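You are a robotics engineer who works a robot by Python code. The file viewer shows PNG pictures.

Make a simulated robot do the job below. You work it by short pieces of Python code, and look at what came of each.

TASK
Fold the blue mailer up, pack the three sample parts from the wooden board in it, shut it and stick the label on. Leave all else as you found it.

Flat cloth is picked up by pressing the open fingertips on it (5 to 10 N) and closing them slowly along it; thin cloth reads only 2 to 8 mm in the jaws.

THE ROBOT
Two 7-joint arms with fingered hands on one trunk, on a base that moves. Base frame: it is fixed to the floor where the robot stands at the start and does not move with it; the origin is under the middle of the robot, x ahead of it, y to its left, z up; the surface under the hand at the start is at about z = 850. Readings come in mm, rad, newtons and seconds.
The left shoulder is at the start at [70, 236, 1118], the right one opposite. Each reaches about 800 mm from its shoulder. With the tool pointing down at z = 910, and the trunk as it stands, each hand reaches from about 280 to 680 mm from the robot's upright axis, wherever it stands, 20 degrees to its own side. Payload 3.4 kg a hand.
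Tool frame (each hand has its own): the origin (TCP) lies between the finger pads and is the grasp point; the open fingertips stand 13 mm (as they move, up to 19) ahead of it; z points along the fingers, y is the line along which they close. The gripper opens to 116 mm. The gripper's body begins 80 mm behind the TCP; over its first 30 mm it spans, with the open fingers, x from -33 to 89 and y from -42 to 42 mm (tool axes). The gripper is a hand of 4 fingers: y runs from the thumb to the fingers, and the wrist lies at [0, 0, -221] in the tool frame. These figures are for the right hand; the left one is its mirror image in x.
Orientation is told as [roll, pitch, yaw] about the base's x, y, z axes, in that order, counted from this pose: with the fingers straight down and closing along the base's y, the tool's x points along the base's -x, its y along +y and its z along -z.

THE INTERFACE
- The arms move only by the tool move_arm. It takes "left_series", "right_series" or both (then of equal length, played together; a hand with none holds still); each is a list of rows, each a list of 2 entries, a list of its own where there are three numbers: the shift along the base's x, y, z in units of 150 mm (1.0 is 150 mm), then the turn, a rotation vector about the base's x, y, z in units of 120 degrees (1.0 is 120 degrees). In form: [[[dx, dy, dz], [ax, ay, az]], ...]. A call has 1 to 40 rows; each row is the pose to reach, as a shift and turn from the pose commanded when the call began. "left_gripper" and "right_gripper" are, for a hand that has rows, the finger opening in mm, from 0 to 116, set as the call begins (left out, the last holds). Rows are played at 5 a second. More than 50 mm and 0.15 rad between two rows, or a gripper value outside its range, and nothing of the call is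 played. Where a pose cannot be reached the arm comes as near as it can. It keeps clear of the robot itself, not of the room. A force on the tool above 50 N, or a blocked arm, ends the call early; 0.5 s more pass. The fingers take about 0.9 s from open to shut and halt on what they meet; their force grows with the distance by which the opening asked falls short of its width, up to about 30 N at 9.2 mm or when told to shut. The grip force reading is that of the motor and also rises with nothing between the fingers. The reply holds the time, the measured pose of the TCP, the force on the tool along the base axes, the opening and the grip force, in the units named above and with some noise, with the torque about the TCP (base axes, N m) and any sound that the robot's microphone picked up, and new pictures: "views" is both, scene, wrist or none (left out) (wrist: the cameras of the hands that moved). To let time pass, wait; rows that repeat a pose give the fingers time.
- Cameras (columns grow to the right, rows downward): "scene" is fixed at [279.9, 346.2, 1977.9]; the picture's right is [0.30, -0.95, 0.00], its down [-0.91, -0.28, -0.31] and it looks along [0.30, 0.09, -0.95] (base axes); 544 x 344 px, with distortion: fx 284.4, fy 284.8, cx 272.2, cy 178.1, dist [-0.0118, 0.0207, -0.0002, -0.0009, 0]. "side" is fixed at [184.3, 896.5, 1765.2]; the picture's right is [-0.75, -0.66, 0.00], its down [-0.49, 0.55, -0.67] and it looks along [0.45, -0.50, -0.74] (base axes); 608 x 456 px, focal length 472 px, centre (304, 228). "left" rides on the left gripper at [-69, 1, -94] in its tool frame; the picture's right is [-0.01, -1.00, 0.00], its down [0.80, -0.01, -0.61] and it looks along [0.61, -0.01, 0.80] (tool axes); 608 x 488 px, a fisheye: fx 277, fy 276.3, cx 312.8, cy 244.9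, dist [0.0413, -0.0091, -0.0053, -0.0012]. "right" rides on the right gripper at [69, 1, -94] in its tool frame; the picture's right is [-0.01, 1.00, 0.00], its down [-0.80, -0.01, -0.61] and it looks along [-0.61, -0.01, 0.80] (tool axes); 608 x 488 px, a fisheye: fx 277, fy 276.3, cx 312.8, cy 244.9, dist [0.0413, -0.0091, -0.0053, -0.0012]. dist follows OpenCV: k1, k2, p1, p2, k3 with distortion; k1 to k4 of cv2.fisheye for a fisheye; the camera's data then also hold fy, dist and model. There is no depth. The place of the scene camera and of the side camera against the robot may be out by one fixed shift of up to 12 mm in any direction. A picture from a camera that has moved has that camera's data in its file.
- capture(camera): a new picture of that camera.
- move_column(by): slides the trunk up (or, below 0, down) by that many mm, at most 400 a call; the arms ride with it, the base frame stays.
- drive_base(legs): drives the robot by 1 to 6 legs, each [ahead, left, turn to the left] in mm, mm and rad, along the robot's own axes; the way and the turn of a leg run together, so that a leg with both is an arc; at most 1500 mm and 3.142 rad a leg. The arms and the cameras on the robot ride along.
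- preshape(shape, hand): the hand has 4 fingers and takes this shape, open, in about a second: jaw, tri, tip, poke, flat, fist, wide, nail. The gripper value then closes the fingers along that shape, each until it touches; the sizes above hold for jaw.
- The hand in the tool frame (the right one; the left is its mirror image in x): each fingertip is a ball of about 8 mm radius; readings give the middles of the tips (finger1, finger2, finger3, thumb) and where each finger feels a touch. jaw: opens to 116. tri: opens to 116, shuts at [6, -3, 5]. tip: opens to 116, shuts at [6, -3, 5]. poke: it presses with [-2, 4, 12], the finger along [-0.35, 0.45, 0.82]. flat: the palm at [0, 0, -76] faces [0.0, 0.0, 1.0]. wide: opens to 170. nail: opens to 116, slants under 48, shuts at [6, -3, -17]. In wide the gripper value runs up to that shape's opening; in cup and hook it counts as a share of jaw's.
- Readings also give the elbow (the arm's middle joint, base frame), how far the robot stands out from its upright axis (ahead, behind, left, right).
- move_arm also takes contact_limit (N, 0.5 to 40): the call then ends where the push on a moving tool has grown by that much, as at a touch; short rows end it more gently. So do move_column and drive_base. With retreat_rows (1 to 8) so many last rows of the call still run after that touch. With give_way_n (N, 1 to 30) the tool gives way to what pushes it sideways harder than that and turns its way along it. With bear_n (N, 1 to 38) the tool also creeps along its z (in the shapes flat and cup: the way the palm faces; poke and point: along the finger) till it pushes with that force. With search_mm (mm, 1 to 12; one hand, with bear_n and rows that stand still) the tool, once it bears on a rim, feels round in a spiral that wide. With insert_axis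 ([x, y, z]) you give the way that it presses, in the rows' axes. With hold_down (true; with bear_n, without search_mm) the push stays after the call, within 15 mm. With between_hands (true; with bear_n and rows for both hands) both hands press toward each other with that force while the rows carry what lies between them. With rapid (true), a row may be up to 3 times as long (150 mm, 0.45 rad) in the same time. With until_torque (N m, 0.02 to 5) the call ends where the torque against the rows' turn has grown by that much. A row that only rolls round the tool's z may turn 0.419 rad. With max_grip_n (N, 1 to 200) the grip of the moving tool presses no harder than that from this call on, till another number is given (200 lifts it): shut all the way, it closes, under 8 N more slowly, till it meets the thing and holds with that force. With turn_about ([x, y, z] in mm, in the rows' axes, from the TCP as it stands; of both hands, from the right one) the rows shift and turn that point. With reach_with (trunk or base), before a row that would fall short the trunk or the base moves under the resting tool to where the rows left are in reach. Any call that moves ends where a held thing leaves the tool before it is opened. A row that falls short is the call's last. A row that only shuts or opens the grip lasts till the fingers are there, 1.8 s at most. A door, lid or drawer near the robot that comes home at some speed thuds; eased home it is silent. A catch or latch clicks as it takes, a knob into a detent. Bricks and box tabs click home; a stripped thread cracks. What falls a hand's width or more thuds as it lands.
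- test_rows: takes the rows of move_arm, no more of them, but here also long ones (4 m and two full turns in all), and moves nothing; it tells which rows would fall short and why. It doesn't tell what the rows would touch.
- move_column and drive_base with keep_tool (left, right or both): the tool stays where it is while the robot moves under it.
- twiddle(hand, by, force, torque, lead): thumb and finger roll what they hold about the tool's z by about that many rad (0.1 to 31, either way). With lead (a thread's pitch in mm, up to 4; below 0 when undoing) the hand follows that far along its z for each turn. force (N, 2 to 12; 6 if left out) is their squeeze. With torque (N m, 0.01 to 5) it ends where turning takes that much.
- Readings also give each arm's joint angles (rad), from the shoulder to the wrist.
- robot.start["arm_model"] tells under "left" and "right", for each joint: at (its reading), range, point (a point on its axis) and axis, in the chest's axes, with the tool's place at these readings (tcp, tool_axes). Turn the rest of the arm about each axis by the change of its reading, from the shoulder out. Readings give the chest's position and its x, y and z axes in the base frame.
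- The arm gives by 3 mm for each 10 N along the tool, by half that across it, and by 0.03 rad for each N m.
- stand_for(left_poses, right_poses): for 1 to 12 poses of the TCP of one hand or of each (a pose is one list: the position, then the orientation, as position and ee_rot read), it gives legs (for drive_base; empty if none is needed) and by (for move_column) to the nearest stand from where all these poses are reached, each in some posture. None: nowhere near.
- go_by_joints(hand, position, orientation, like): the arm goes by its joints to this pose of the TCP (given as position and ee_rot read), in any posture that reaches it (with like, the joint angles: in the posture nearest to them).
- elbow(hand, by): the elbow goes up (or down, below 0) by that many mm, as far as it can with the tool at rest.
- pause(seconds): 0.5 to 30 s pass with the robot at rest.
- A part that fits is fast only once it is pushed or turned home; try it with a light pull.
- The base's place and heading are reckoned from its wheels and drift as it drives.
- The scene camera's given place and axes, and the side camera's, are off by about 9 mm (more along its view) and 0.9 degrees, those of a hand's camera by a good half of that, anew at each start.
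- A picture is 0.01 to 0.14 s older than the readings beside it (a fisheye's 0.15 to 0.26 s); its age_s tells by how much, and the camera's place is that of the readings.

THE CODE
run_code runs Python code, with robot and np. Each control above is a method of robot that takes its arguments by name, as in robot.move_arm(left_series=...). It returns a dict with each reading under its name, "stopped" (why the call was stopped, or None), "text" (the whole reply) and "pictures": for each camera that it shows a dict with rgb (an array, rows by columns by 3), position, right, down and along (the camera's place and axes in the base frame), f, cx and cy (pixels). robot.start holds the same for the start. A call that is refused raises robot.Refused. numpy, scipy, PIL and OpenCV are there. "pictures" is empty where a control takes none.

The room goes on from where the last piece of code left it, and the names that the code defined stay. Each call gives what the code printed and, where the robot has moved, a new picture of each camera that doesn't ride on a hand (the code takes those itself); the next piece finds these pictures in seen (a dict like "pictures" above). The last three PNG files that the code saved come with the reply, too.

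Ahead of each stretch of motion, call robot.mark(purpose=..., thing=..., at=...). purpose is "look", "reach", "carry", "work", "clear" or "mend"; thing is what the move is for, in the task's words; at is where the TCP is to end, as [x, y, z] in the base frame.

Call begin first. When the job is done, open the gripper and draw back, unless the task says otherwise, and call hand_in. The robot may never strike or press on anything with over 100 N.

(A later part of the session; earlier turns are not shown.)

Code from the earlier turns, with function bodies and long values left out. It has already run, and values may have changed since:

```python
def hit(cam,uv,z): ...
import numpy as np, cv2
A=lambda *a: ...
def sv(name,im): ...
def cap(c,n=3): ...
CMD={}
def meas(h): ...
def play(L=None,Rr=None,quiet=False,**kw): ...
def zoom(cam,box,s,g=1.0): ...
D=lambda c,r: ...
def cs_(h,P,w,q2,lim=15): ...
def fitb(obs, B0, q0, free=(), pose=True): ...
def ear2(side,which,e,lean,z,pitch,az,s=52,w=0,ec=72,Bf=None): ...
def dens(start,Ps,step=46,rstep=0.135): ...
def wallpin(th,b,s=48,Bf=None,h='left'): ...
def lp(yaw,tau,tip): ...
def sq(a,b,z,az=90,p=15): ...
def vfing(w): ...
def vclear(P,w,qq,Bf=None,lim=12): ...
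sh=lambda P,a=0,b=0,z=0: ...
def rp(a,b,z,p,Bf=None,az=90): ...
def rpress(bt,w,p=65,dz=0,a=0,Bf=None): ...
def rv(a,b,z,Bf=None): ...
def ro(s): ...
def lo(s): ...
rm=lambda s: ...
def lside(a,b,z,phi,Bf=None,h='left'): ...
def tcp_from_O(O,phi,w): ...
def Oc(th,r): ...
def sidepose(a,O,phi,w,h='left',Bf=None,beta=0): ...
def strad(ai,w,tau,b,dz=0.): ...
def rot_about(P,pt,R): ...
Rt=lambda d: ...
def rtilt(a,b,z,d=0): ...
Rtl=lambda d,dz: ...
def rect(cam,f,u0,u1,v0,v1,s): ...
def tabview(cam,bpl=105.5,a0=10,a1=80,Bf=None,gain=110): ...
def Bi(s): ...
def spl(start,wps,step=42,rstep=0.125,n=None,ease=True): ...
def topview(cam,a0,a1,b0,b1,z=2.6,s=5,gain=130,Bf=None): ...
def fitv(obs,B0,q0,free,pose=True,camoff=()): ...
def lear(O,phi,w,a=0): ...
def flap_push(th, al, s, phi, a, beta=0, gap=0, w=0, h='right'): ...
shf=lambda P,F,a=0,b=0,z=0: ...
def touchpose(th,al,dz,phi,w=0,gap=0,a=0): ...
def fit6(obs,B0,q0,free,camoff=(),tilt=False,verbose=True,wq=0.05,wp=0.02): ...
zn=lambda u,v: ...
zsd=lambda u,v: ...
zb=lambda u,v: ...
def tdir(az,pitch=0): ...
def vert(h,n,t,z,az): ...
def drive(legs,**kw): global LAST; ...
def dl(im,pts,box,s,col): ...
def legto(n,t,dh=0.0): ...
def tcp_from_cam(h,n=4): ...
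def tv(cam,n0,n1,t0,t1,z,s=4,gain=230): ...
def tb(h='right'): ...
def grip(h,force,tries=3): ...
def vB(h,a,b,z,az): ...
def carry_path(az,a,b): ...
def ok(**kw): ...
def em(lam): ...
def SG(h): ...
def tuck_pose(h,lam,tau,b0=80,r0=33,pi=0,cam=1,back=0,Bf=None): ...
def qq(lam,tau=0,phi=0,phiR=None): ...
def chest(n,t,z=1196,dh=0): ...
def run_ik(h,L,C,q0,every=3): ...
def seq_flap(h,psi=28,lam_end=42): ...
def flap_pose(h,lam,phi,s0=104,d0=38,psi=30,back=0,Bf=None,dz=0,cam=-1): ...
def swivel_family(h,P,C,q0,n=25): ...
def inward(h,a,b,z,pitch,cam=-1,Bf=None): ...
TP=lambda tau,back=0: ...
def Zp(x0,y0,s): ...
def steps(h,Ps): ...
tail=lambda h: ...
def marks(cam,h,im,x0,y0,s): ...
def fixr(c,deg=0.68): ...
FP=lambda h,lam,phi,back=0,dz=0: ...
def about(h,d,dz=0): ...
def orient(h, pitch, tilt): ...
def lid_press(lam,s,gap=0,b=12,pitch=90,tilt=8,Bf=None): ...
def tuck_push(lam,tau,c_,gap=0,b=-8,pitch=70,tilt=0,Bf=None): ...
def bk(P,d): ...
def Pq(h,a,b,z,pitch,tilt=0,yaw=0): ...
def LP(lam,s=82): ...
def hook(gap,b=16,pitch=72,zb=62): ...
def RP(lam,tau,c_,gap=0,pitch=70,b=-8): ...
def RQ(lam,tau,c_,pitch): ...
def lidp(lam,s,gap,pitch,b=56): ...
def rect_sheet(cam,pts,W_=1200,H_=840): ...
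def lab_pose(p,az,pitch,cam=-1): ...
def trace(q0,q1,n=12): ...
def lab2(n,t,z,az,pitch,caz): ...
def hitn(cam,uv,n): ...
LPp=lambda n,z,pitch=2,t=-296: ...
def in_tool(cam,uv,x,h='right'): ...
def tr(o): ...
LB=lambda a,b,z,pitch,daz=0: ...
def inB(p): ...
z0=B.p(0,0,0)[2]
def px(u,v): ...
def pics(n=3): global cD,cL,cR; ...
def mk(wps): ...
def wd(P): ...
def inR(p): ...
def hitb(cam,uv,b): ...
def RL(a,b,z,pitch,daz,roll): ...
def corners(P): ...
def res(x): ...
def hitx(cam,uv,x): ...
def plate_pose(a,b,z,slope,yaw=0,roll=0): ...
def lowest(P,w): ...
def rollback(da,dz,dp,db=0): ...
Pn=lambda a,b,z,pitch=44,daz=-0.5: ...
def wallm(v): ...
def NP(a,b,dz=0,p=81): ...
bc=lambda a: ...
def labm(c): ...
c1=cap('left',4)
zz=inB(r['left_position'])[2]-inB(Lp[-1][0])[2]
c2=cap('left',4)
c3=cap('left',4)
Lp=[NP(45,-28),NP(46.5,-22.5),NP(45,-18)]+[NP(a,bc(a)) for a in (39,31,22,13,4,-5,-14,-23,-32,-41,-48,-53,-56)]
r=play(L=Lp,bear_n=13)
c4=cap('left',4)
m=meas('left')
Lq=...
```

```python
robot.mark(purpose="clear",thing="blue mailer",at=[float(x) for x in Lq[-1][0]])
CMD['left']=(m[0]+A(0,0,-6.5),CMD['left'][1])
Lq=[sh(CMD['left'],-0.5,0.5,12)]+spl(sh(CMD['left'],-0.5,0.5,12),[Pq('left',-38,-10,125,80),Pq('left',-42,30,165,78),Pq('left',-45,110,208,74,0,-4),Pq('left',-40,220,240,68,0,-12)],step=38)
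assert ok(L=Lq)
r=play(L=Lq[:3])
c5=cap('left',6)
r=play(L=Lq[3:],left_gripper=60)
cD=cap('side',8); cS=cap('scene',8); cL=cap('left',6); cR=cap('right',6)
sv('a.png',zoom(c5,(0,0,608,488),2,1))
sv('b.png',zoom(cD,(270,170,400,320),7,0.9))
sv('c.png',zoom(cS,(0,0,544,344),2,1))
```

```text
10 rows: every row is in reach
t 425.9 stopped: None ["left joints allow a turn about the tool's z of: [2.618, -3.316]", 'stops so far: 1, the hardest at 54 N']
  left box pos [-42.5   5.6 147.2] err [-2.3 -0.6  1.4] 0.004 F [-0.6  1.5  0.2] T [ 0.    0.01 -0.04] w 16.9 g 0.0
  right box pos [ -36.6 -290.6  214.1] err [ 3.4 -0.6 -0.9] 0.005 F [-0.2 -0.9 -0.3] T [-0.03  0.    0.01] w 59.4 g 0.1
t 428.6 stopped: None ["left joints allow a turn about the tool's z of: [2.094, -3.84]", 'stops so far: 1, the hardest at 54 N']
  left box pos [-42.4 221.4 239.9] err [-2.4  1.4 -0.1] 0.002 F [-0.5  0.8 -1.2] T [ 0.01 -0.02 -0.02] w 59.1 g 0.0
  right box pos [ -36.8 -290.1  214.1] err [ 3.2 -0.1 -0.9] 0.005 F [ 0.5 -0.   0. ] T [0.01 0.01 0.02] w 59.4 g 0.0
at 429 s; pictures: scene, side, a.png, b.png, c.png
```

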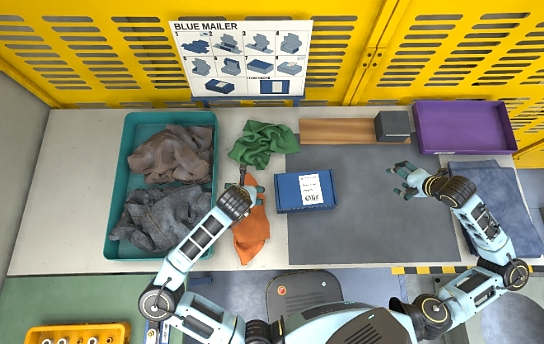

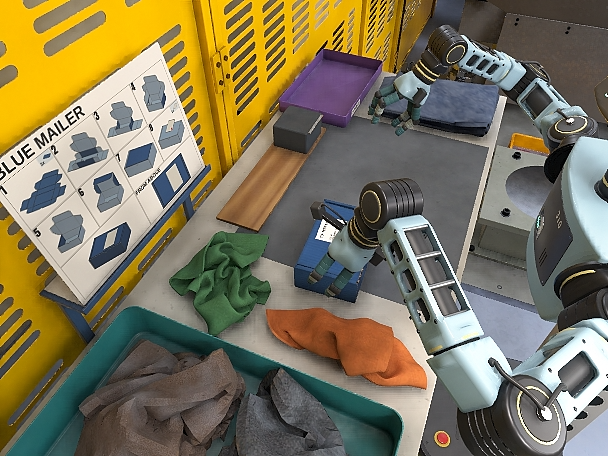

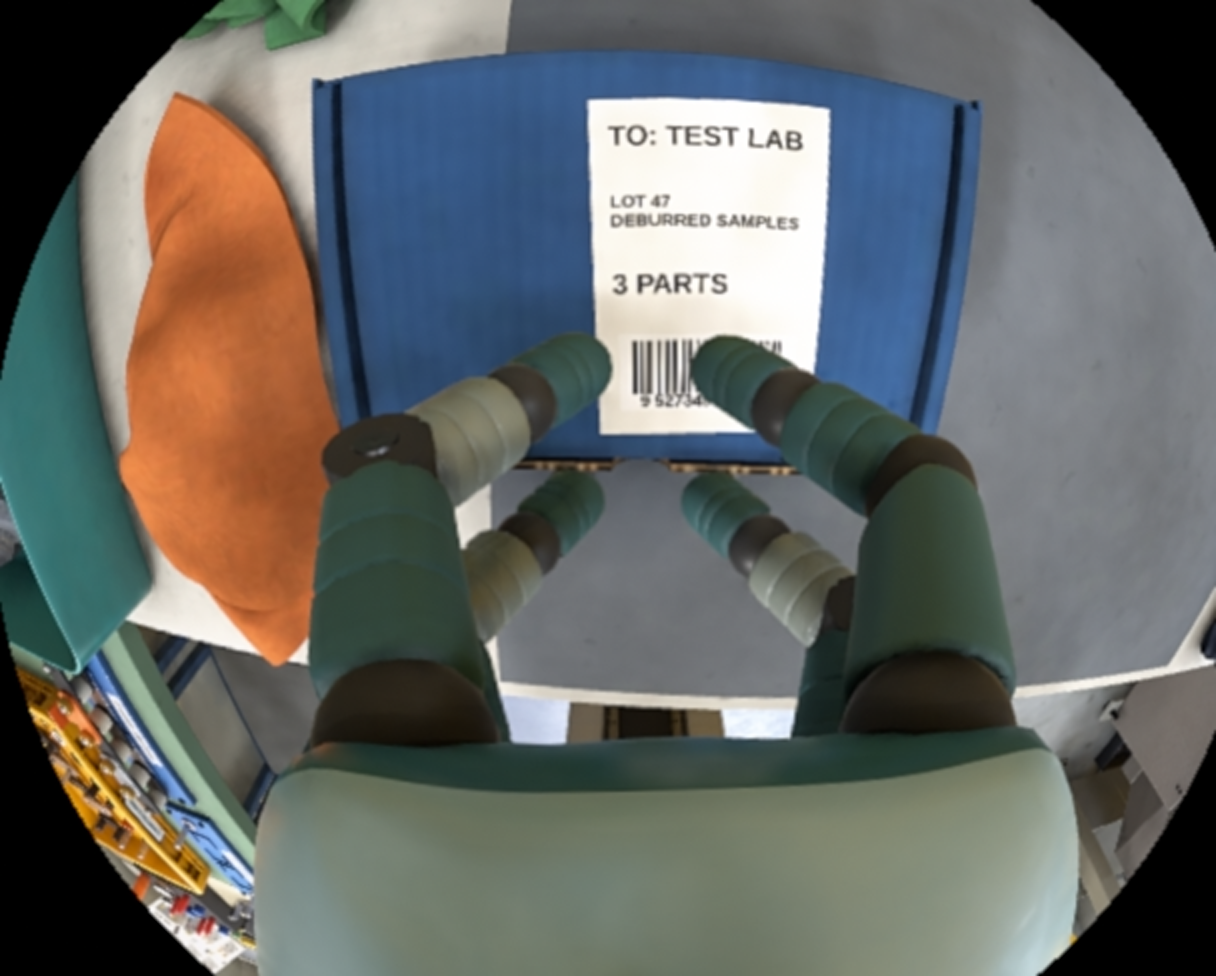

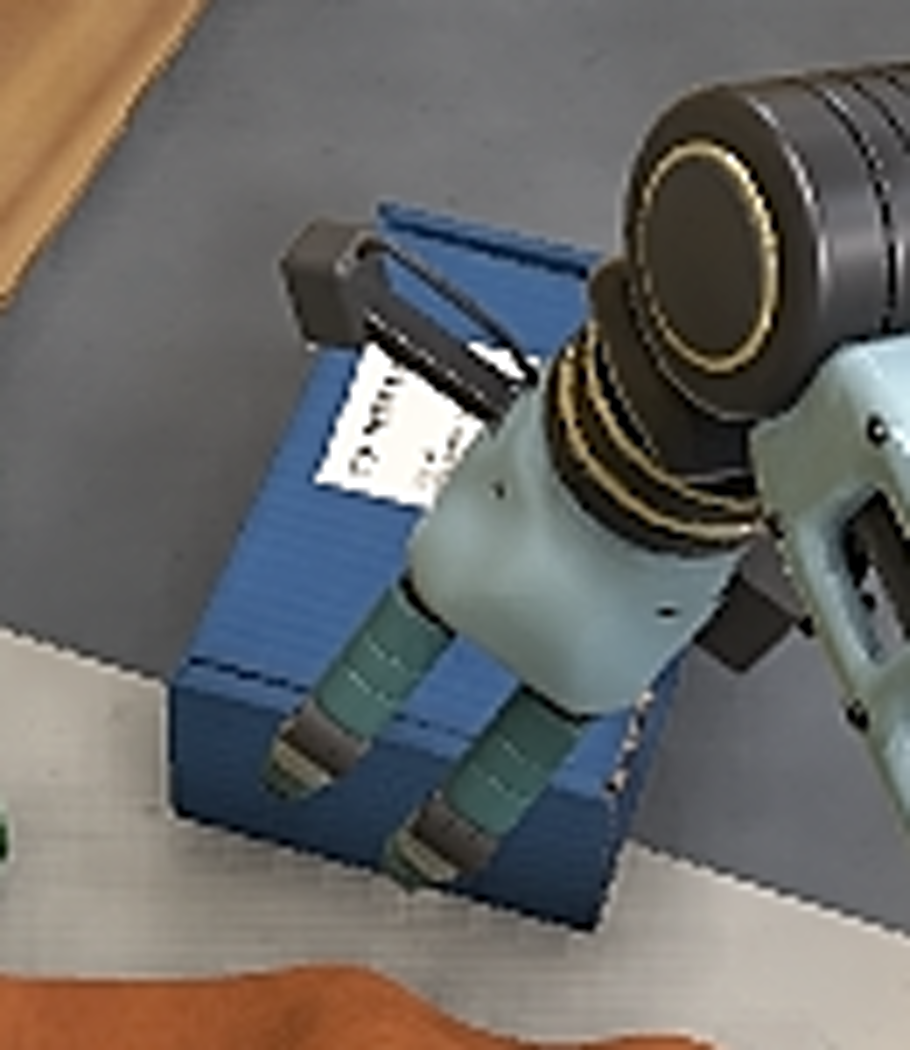

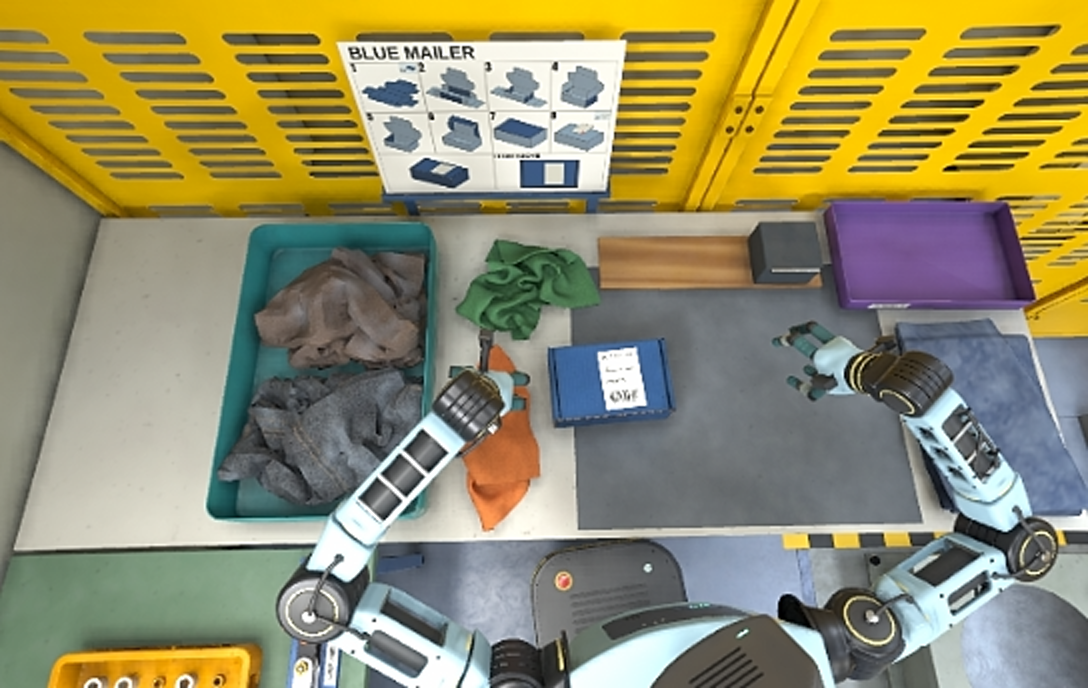

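```python
for nm,uv,z in (('fl',(587,100),74.5),('fr',(831,109),74.5),('nl',(600,435),71.5),('back',(700,53),75.5),('outL',(313,80),75),('outR',(983,101),75),('lidfront',(640,459),71.5),('wall',(720,469),71)):
    print(nm,np.round(inB(hit(c5,px(*uv),z0+z)),1))
r=robot.pause(seconds=5); print([l for l in r['text'].split('\n') if 'sound' in l or 'stops' in l or 'width' in l])
cD=cap('side',8); cS=cap('scene',8); cL=cap('left',8); cR=cap('right',8)
s0=robot.start['pictures']
sv('a.png',np.vstack([zoom(s0['scene'],(0,0,544,344),2,1),zoom(cS,(0,0,544,344),2,1)]))
sv('b.png',np.hstack([zoom(s0['side'],(0,0,608,456),1,1),zoom(cD,(0,0,608,456),1,1)]))
sv('c.png',np.hstack([zoom(cL,(380,100,608,360),3,0.7),zoom(cR,(220,150,390,410),3,0.7)]))
```

```text
fl [47.  22.4 74.5]
fr [ 49.2 -54.7  74.5]
nl [-67.1  19.2  71.5]
back [ 63.3 -12.   75.5]
outL [ 66.6 115.4  75. ]
outR [  64.5 -112.4   75. ]
lidfront [-76.5   4.7  71.5]
wall [-80.6 -25.4  71. ]
['left_width: 59.1', 'right_width: 59.4', 'stops so far: 1, the hardest at 54 N']
at 434 s; pictures: scene, side, a.png, b.png, c.png
```

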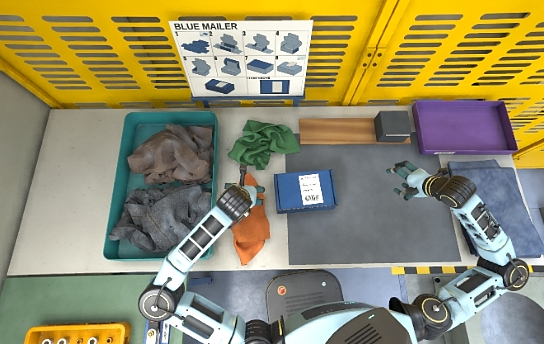

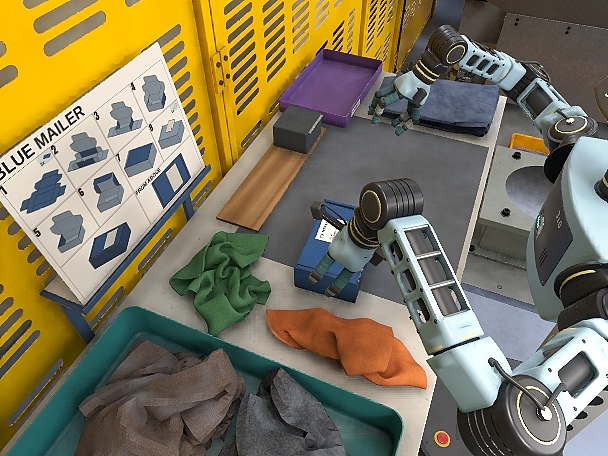

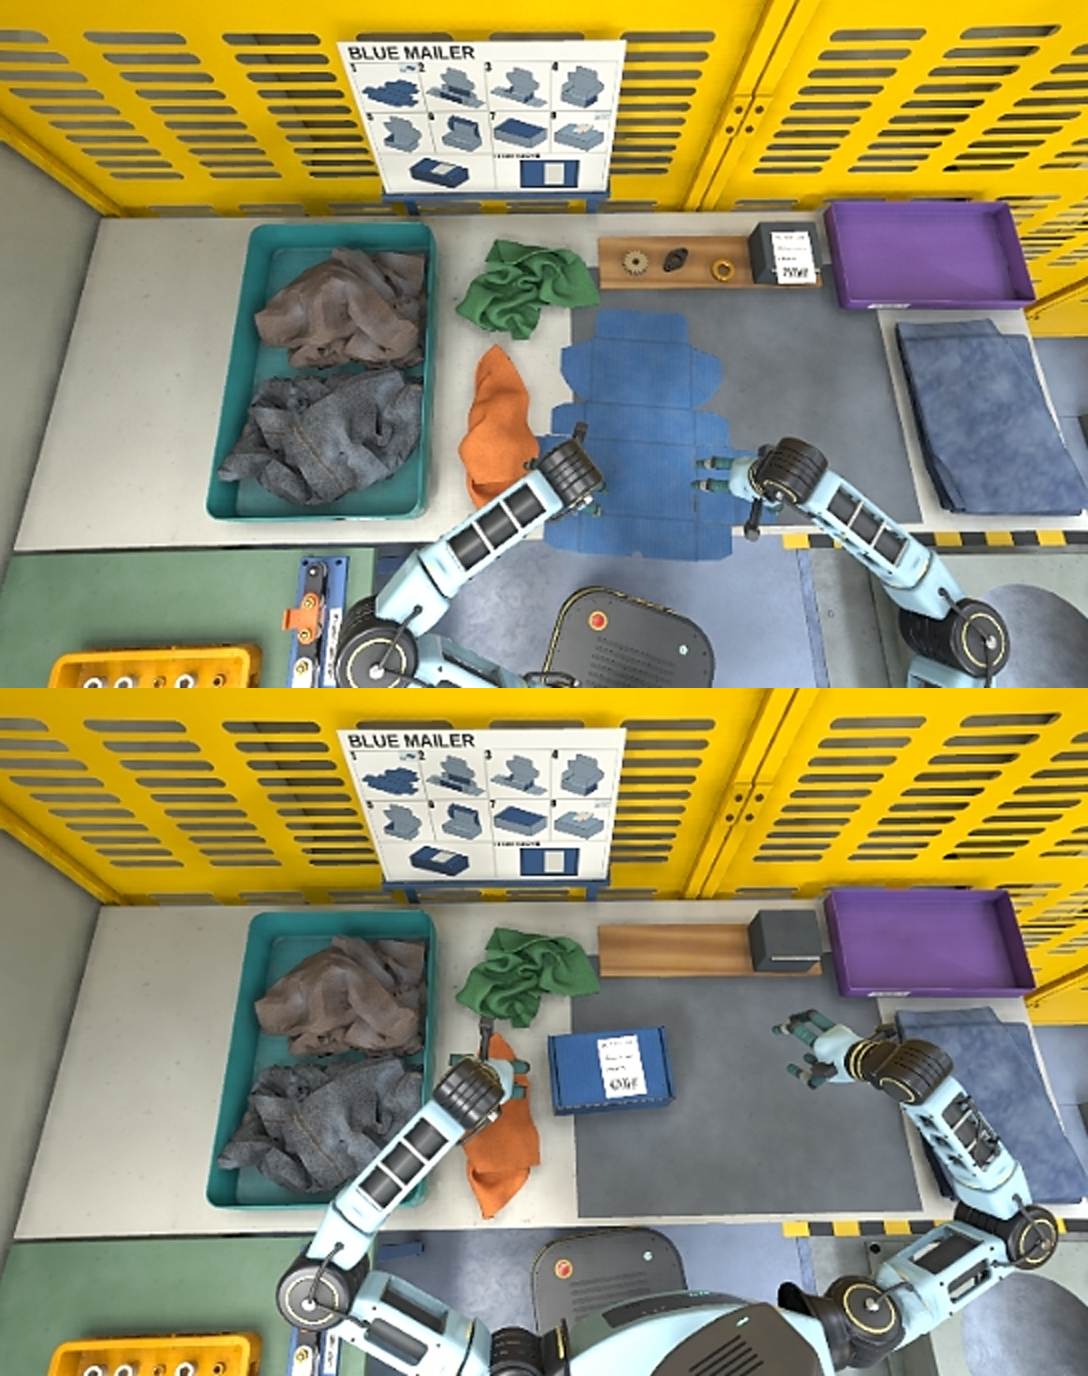

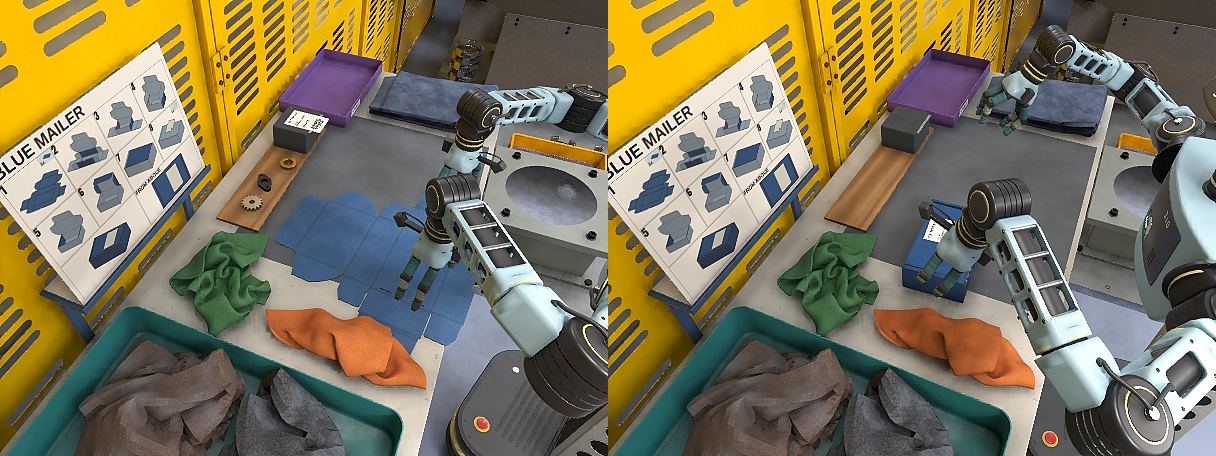

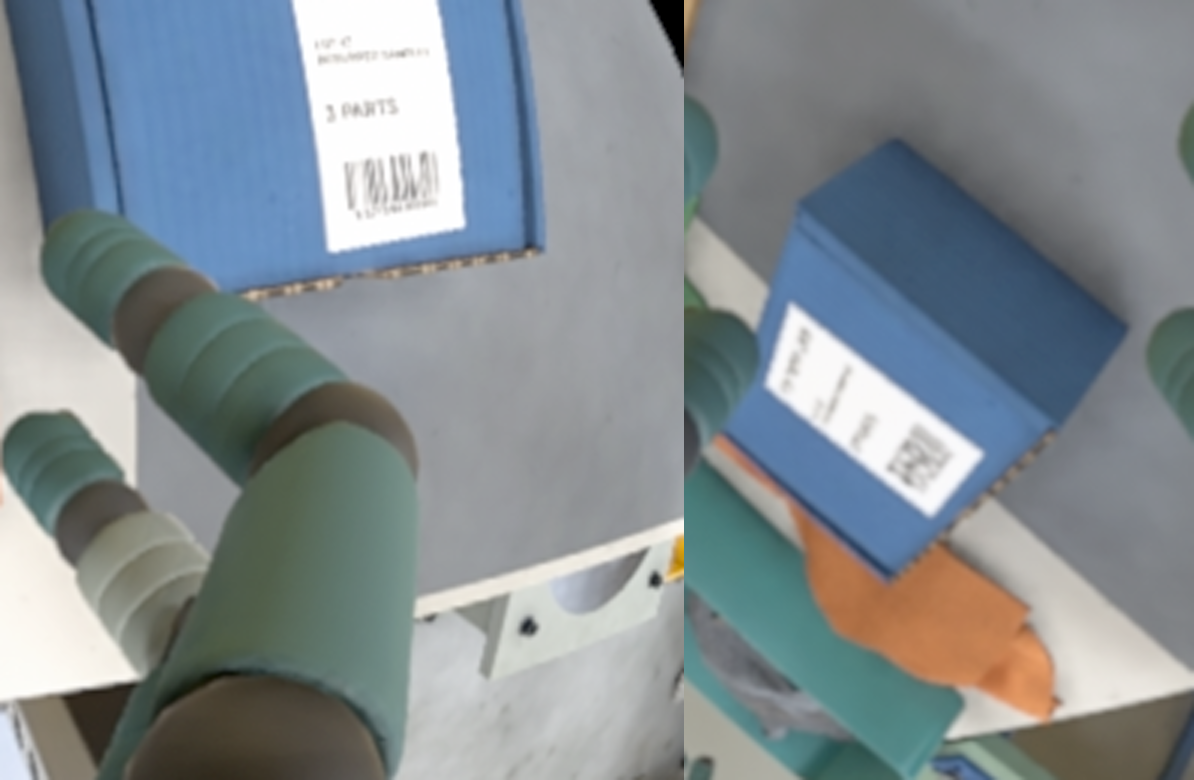

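Request:
hand_in()

```text
Handed in.
```

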